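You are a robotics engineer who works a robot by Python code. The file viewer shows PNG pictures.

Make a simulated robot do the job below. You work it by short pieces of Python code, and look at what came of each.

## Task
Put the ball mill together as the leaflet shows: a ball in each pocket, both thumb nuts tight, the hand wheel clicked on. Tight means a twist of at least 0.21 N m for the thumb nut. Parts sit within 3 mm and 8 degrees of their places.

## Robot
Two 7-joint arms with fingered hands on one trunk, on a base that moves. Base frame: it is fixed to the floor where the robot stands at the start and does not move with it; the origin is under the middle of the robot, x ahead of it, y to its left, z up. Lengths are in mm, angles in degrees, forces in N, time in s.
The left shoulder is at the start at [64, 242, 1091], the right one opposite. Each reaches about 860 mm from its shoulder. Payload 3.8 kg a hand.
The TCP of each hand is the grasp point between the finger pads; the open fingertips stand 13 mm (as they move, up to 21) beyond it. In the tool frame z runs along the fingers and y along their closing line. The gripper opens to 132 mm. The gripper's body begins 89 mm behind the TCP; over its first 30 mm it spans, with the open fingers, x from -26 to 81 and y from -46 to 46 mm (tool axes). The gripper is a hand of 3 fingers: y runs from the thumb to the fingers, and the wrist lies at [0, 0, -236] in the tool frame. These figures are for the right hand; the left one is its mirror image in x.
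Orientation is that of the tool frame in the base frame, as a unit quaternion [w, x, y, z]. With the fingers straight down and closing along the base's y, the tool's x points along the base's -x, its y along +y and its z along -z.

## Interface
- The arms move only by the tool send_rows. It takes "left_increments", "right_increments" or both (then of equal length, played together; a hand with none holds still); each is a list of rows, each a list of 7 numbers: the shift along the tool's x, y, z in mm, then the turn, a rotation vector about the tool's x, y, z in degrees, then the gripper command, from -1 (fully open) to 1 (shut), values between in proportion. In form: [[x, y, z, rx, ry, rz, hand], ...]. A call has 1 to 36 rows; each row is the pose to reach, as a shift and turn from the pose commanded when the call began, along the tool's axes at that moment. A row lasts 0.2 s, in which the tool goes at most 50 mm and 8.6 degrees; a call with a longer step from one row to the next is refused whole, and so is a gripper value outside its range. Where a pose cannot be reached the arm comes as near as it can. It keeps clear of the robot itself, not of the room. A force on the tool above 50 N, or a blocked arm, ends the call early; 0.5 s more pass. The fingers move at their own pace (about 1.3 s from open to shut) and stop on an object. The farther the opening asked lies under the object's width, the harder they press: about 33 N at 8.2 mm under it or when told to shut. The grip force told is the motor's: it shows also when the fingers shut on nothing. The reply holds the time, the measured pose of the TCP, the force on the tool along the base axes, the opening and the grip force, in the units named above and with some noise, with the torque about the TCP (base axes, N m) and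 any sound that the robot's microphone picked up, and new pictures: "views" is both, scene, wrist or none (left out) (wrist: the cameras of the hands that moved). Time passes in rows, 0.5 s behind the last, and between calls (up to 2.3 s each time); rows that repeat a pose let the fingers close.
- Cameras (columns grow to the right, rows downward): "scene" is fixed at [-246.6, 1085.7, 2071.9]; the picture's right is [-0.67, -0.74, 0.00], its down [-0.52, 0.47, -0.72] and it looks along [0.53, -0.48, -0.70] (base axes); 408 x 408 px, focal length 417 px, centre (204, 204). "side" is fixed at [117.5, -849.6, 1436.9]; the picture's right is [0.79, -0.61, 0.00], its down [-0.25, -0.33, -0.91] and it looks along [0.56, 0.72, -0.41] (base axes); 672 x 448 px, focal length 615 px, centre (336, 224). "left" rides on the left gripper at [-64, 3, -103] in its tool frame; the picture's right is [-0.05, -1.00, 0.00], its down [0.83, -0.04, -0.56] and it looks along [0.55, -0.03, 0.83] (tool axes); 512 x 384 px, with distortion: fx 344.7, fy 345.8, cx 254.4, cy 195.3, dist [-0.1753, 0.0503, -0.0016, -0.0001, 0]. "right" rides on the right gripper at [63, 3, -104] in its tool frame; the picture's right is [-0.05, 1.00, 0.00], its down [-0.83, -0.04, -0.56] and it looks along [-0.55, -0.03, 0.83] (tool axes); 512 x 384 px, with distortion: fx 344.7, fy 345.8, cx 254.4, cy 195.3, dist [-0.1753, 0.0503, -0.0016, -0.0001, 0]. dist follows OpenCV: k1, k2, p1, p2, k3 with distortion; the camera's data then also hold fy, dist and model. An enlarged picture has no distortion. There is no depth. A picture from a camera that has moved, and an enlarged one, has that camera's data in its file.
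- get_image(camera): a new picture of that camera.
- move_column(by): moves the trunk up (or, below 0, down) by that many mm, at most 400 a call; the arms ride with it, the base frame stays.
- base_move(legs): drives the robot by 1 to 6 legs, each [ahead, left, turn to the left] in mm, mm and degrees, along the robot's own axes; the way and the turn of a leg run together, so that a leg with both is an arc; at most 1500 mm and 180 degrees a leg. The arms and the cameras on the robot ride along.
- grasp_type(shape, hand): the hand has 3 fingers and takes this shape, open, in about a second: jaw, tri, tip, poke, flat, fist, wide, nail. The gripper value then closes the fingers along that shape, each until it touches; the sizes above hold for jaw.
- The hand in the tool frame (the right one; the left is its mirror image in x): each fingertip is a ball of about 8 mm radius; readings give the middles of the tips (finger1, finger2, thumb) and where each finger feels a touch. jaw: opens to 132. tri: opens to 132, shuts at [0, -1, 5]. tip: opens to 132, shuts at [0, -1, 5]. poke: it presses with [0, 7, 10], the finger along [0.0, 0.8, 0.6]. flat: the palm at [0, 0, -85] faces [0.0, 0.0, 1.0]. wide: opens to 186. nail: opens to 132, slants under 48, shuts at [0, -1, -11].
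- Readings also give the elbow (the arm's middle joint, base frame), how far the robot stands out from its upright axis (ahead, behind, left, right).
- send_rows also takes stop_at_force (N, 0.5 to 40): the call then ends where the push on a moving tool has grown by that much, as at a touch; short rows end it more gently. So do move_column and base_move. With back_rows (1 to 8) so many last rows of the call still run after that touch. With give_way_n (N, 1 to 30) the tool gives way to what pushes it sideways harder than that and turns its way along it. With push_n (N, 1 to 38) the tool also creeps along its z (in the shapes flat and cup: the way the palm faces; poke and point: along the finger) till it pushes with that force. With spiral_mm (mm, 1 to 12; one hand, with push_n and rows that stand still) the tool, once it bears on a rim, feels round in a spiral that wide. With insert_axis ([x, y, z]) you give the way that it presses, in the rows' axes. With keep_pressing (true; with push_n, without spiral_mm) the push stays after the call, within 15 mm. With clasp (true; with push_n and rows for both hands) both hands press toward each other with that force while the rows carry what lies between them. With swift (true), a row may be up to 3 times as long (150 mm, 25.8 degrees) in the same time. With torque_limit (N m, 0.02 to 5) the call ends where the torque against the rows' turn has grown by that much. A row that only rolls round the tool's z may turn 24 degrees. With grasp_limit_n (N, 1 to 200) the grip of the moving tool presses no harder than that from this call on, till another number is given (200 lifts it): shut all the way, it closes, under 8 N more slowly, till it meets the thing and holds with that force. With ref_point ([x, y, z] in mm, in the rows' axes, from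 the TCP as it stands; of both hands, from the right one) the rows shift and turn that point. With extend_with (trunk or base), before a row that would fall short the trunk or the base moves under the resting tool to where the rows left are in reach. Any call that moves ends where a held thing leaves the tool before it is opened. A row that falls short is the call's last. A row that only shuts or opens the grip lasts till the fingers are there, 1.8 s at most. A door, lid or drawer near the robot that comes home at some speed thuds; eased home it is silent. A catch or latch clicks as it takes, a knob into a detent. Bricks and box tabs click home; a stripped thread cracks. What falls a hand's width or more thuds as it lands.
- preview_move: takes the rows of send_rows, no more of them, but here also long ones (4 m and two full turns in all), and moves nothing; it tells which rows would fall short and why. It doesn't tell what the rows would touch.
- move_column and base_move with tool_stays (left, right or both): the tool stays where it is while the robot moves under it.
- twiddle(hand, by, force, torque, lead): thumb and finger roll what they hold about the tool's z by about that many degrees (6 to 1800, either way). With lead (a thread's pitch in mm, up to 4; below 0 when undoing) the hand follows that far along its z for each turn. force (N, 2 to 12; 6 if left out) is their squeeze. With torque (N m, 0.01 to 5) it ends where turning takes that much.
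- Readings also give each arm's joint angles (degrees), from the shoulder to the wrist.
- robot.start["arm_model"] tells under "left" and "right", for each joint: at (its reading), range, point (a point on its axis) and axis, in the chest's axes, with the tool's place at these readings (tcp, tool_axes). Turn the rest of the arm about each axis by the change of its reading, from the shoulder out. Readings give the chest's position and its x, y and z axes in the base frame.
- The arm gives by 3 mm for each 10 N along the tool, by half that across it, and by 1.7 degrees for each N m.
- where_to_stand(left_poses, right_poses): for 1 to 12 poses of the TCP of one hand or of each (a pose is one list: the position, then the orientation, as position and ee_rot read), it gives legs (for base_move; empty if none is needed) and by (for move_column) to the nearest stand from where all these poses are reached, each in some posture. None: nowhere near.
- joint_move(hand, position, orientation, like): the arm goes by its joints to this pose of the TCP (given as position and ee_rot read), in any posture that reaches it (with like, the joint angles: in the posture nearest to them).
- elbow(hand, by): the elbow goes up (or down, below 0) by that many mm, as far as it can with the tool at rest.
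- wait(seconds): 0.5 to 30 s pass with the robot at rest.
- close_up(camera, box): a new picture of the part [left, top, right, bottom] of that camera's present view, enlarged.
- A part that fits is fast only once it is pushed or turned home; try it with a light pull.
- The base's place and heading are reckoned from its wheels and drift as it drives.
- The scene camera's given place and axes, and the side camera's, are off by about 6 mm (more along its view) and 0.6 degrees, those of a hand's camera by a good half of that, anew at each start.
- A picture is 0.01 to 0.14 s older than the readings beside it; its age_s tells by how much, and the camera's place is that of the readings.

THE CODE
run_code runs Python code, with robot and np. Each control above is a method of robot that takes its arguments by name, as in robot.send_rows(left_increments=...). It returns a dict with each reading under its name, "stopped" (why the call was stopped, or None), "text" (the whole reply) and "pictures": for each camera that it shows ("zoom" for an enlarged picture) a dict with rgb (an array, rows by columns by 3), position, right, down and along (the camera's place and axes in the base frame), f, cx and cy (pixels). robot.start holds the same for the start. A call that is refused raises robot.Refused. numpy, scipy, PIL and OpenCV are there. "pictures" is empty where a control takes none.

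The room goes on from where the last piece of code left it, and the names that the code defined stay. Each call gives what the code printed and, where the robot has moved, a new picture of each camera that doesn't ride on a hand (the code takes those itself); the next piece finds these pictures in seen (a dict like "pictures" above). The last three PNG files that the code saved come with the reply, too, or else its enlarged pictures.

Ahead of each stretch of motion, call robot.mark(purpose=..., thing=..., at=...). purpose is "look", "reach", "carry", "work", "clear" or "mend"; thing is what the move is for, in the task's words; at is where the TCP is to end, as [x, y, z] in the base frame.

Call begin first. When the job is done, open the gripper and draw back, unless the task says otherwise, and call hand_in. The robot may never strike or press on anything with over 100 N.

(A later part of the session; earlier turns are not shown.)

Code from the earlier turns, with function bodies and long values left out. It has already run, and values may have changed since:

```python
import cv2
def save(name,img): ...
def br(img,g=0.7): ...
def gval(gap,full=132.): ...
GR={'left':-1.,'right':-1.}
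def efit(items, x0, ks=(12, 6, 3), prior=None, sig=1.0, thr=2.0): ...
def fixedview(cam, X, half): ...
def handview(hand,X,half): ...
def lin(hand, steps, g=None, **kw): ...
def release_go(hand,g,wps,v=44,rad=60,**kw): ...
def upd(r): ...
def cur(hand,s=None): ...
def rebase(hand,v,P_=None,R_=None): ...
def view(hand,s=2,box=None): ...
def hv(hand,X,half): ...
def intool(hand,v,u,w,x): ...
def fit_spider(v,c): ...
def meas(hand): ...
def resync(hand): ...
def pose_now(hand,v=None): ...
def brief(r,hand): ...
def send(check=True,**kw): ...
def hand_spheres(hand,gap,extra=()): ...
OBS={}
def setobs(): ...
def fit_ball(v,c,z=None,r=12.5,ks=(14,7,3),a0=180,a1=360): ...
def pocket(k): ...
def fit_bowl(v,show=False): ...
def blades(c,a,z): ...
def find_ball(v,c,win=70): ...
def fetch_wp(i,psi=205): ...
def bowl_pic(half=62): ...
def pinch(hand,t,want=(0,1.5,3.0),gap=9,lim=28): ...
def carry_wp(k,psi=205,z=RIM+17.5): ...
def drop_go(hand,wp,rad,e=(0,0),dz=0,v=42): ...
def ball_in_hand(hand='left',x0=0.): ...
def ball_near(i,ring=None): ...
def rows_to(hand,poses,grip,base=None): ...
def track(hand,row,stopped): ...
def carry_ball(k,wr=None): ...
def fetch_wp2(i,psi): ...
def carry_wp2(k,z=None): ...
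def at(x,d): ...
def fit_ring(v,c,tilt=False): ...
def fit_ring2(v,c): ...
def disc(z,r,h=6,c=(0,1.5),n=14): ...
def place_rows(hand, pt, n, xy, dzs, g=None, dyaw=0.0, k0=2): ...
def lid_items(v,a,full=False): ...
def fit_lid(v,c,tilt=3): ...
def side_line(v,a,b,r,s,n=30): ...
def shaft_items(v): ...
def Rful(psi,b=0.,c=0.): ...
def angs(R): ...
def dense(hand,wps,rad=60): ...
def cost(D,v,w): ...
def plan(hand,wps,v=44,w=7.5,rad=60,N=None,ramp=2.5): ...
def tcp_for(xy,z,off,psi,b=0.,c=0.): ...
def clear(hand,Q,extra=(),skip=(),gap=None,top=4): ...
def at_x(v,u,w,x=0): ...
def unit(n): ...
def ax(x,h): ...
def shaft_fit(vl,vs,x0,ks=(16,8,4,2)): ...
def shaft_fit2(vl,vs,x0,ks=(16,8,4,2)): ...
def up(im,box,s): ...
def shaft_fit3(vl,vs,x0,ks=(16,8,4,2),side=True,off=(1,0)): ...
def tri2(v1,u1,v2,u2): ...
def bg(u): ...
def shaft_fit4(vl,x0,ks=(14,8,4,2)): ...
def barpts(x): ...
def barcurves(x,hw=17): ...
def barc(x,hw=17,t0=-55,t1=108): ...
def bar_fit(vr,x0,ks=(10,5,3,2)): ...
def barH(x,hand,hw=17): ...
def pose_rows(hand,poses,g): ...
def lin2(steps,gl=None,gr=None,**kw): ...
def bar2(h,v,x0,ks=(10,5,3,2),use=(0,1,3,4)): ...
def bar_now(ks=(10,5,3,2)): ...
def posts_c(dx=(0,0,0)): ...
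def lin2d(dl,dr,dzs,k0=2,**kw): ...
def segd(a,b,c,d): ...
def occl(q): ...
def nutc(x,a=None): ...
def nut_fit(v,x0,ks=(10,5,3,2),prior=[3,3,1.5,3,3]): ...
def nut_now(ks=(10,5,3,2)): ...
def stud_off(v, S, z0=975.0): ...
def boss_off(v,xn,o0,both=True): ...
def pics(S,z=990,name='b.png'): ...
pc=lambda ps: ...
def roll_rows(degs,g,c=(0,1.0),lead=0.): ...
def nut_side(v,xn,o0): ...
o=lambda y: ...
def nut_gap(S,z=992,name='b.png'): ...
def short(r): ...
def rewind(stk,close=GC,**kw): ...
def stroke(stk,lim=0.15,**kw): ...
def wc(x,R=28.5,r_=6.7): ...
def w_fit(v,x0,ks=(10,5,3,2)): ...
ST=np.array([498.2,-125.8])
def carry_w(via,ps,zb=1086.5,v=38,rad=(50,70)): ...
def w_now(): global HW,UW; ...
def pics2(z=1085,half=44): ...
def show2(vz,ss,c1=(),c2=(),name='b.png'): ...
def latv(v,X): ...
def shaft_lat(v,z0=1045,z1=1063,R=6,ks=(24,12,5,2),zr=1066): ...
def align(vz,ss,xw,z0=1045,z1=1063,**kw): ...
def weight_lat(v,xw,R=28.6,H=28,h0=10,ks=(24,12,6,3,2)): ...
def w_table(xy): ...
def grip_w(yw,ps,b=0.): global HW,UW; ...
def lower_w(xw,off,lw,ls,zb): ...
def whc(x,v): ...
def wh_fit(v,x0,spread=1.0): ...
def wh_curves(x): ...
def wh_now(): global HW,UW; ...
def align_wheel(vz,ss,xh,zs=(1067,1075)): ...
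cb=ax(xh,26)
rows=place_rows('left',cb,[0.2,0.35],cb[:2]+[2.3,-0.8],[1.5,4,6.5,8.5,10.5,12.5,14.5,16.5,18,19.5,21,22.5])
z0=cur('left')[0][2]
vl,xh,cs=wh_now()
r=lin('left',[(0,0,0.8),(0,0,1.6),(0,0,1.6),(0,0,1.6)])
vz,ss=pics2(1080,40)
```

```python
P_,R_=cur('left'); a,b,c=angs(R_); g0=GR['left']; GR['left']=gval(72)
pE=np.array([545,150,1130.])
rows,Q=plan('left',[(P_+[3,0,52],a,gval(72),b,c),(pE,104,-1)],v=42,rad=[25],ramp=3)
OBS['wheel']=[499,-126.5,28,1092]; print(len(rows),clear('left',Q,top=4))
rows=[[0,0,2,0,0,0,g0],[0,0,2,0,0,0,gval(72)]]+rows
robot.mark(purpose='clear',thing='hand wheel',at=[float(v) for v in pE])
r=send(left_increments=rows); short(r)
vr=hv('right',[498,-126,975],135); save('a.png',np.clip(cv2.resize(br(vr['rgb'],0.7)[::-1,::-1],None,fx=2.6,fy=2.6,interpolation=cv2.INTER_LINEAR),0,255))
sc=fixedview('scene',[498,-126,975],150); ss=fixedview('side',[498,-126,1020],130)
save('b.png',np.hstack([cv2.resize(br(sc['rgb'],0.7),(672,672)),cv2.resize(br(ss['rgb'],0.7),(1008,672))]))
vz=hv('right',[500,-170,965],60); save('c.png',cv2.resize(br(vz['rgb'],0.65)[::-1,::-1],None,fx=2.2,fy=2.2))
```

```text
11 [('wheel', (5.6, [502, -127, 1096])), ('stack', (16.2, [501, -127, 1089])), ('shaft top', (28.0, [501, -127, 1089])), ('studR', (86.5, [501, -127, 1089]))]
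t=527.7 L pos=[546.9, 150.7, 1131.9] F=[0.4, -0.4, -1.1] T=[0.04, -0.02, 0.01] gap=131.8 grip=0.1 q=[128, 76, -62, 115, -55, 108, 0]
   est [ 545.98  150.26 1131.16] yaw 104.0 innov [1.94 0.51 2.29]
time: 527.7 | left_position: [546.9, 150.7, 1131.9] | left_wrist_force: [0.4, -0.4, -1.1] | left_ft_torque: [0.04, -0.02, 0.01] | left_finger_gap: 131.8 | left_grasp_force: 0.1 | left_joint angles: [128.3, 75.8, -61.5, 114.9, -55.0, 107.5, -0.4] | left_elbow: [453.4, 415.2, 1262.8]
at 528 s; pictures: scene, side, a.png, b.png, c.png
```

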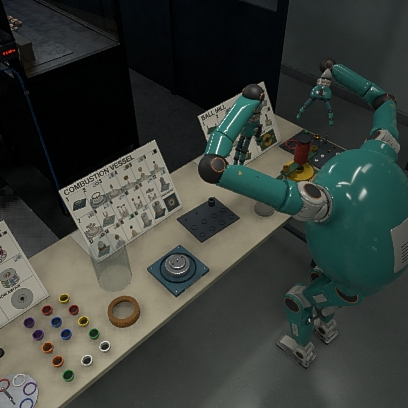

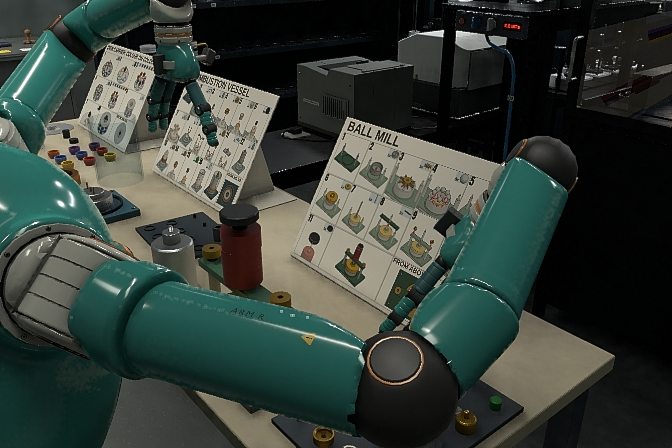

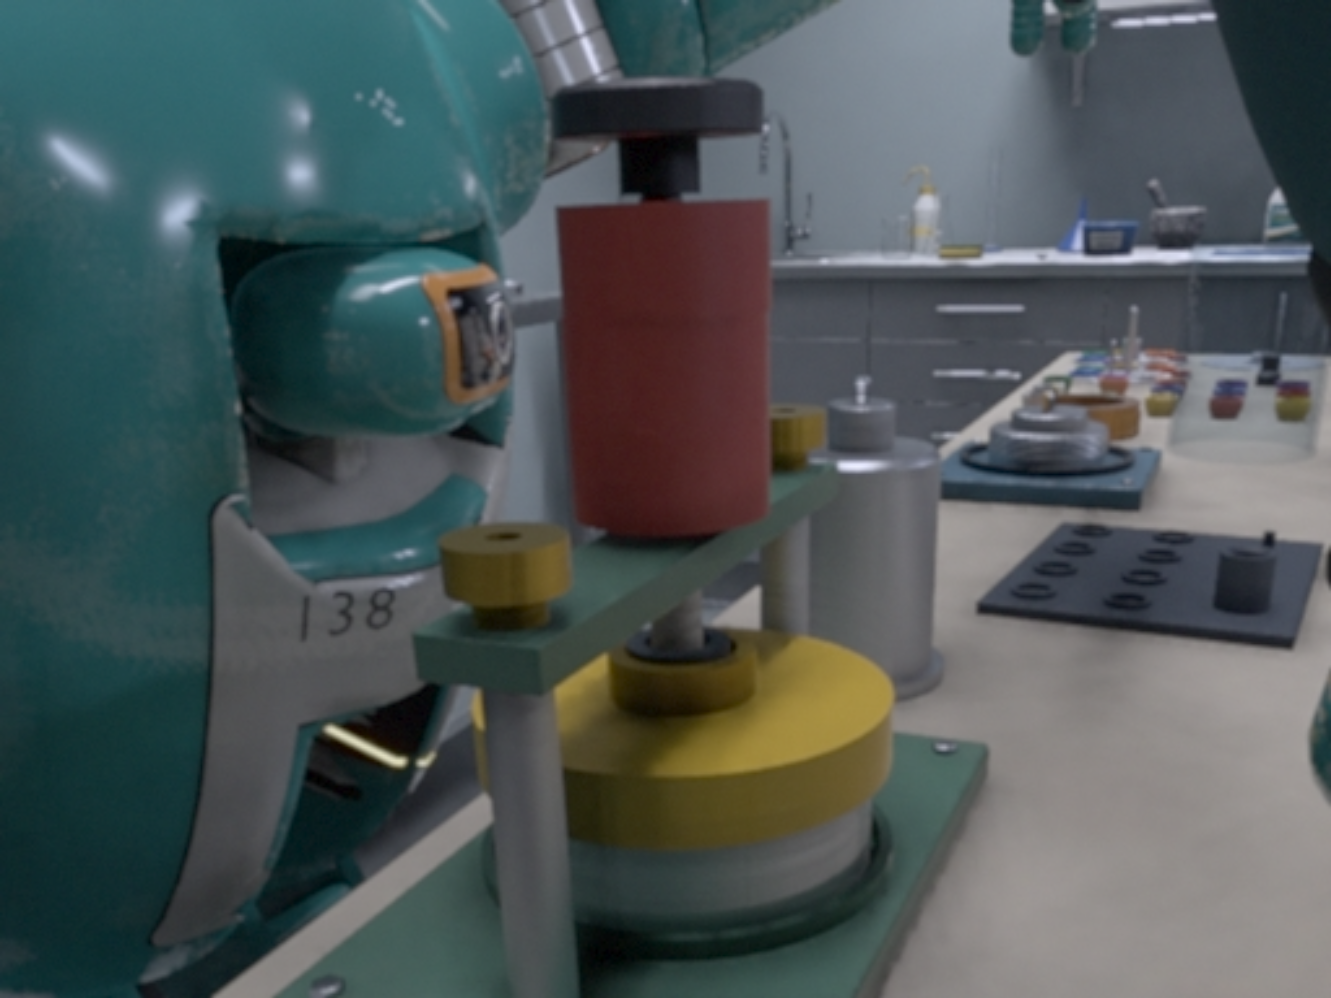

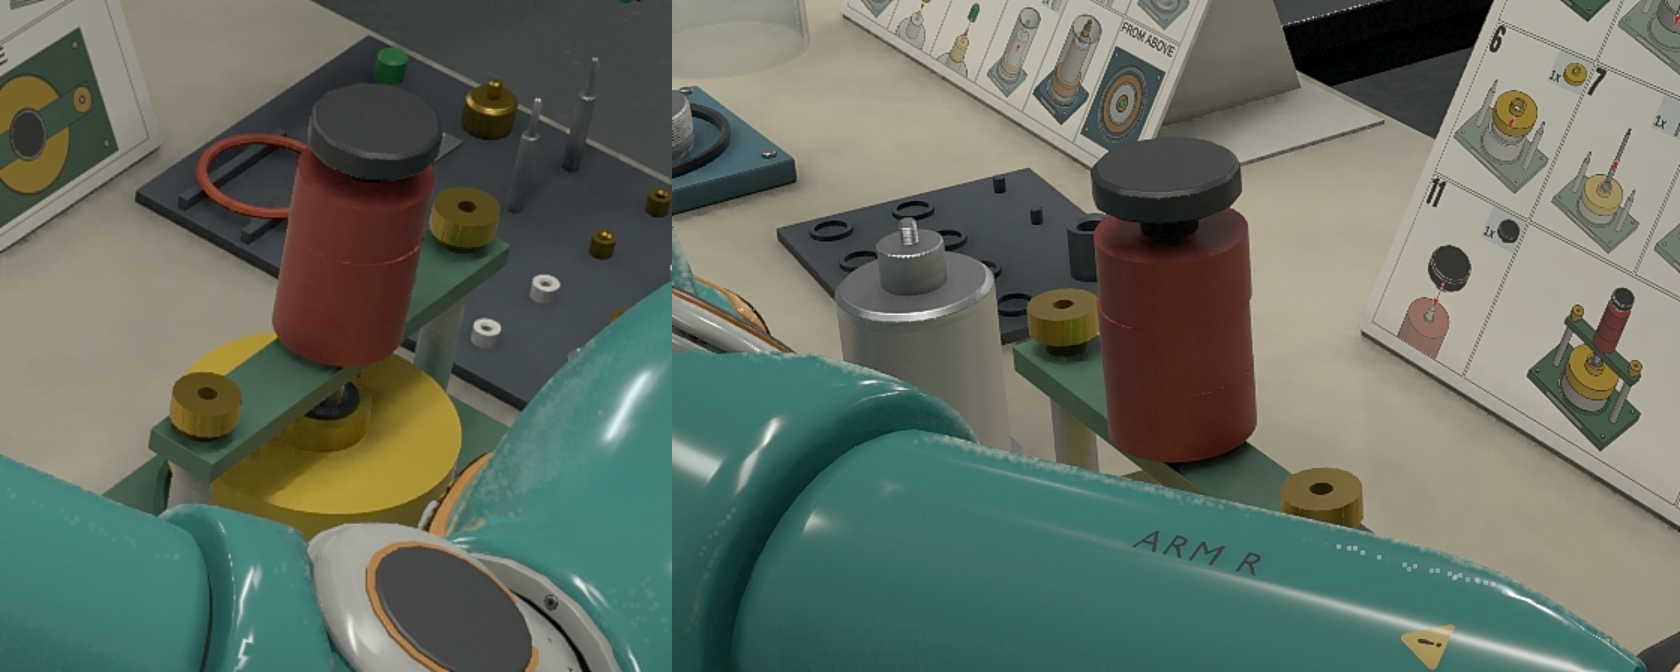

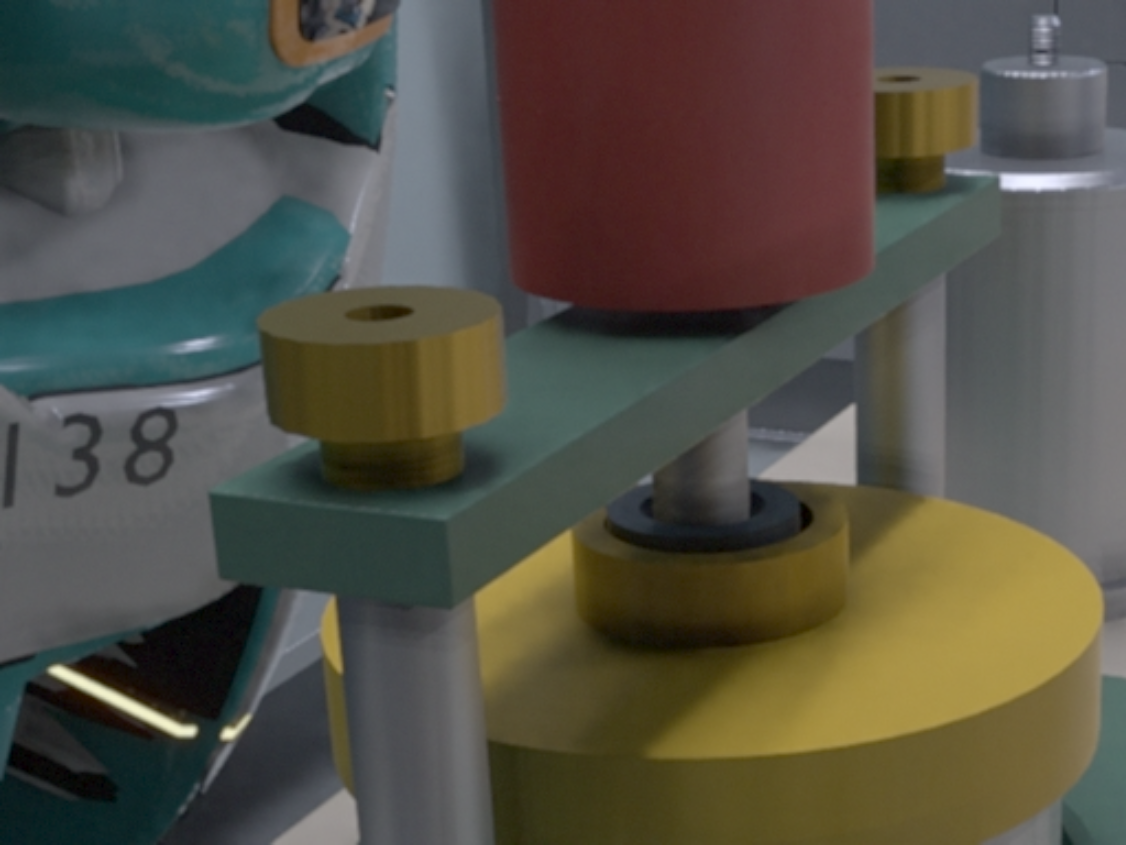

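```python
v=hv('right',[498,-126,925],90); lat,az=latv(v,ST)
res={}
def cyl(v,R,z0,z1,sides=(1,-1),c=ST):
    lat,az=latv(v,c); it=[(v,lambda y,s=s:side_line(v,np.r_[c,z0]+lat*y[0],np.r_[c,z1]+lat*y[0],R+y[1],s,14)) for s in sides]
    y,q,_=efit(it,[0,0],ks=(10,5,2),prior=[3,1]); return y,q
print('lid boss',cyl(v,23,927,936),'shaft',cyl(v,8,943,950))
v2=hv('right',[498,-126,1035],80)
for n,R,z0,z1 in(('w1',29,984,1004),('w2',29,1012,1032),('w3',29,1040,1060),('wheel boss',11,1068,1077)): print(n,cyl(v2,R,z0,z1))
a2=robot.start['pictures']['scene']['rgb']; b2=robot.get_image(camera='scene')['pictures']['scene']['rgb']
save('a.png',np.hstack([cv2.resize(br(im[70:408,0:370],0.7),None,fx=2.6,fy=2.6) for im in(a2,b2)]))
```

```text
lid boss (array([1.75, 0.07]), (0.08, 0.93, 29)) shaft (array([ 0.48, -0.11]), (0.17, 0.96, 24))
w1 (array([ 0.73, -0.02]), (0.1, 0.9, 30))
w2 (array([-0.35,  0.61]), (0.12, 0.9, 30))
w3 (array([ 1.2 , -0.08]), (0.06, 1.0, 30))
wheel boss (array([ 0.71, -0.13]), (0.07, 1.0, 30))
at 528 s; pictures: a.png
```

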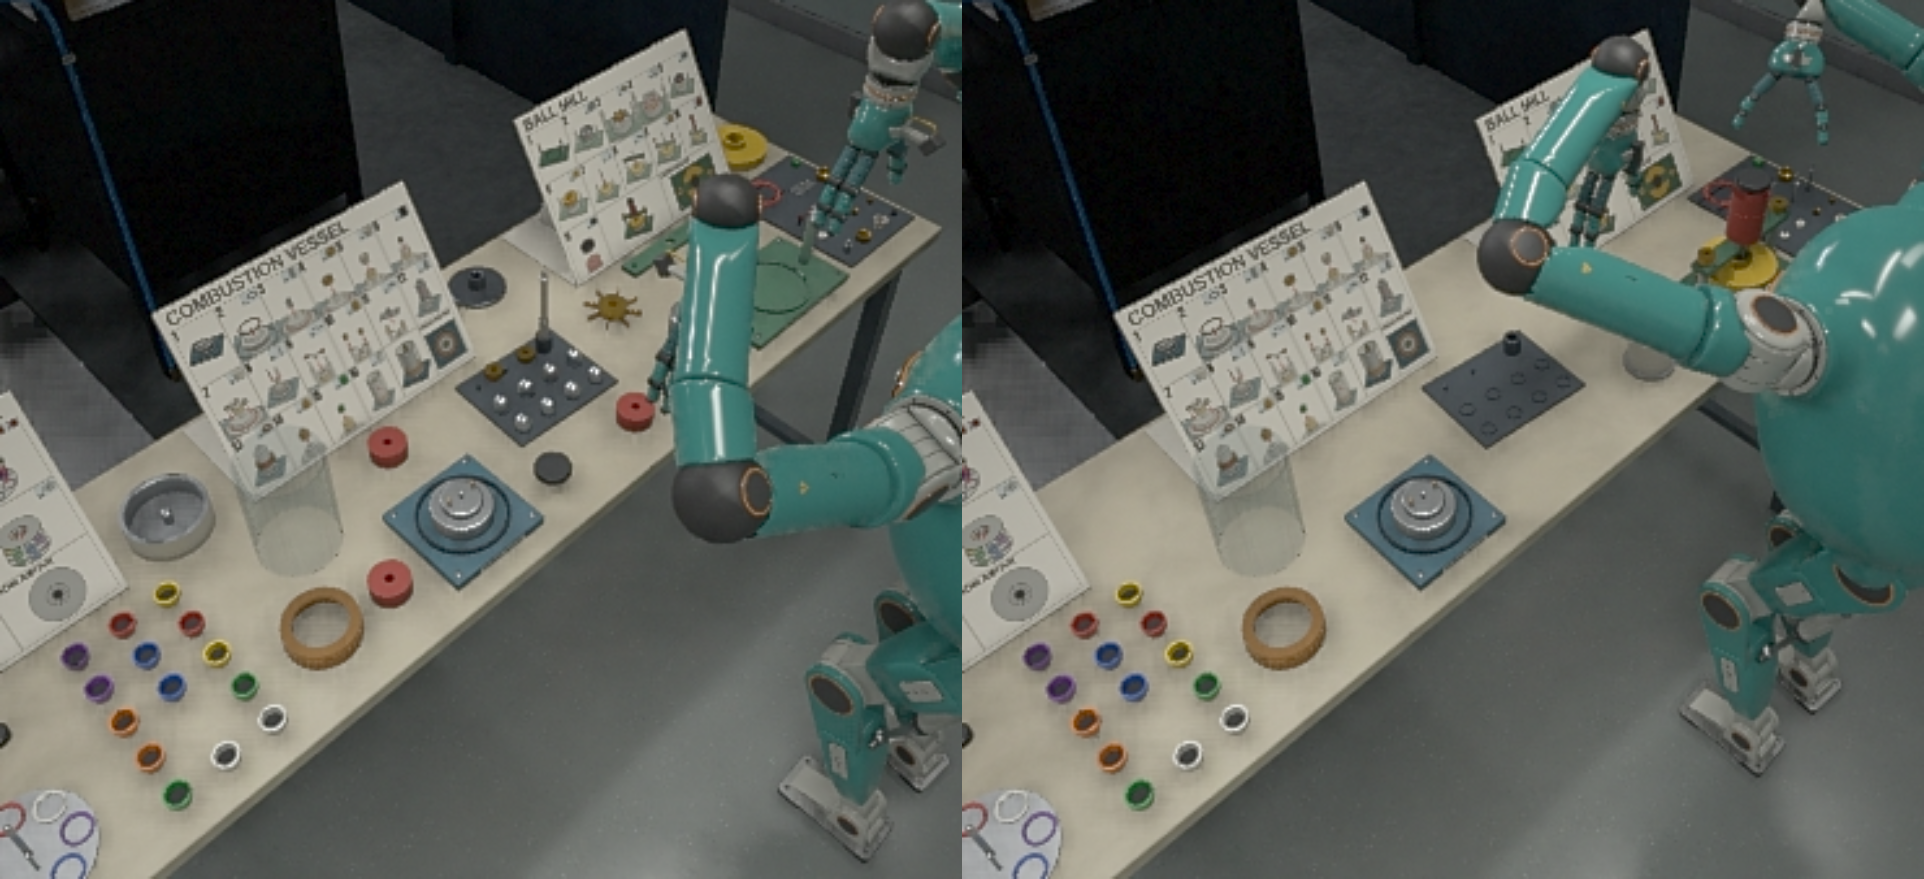

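Request:
hand_in()

```text
Handed in.
```

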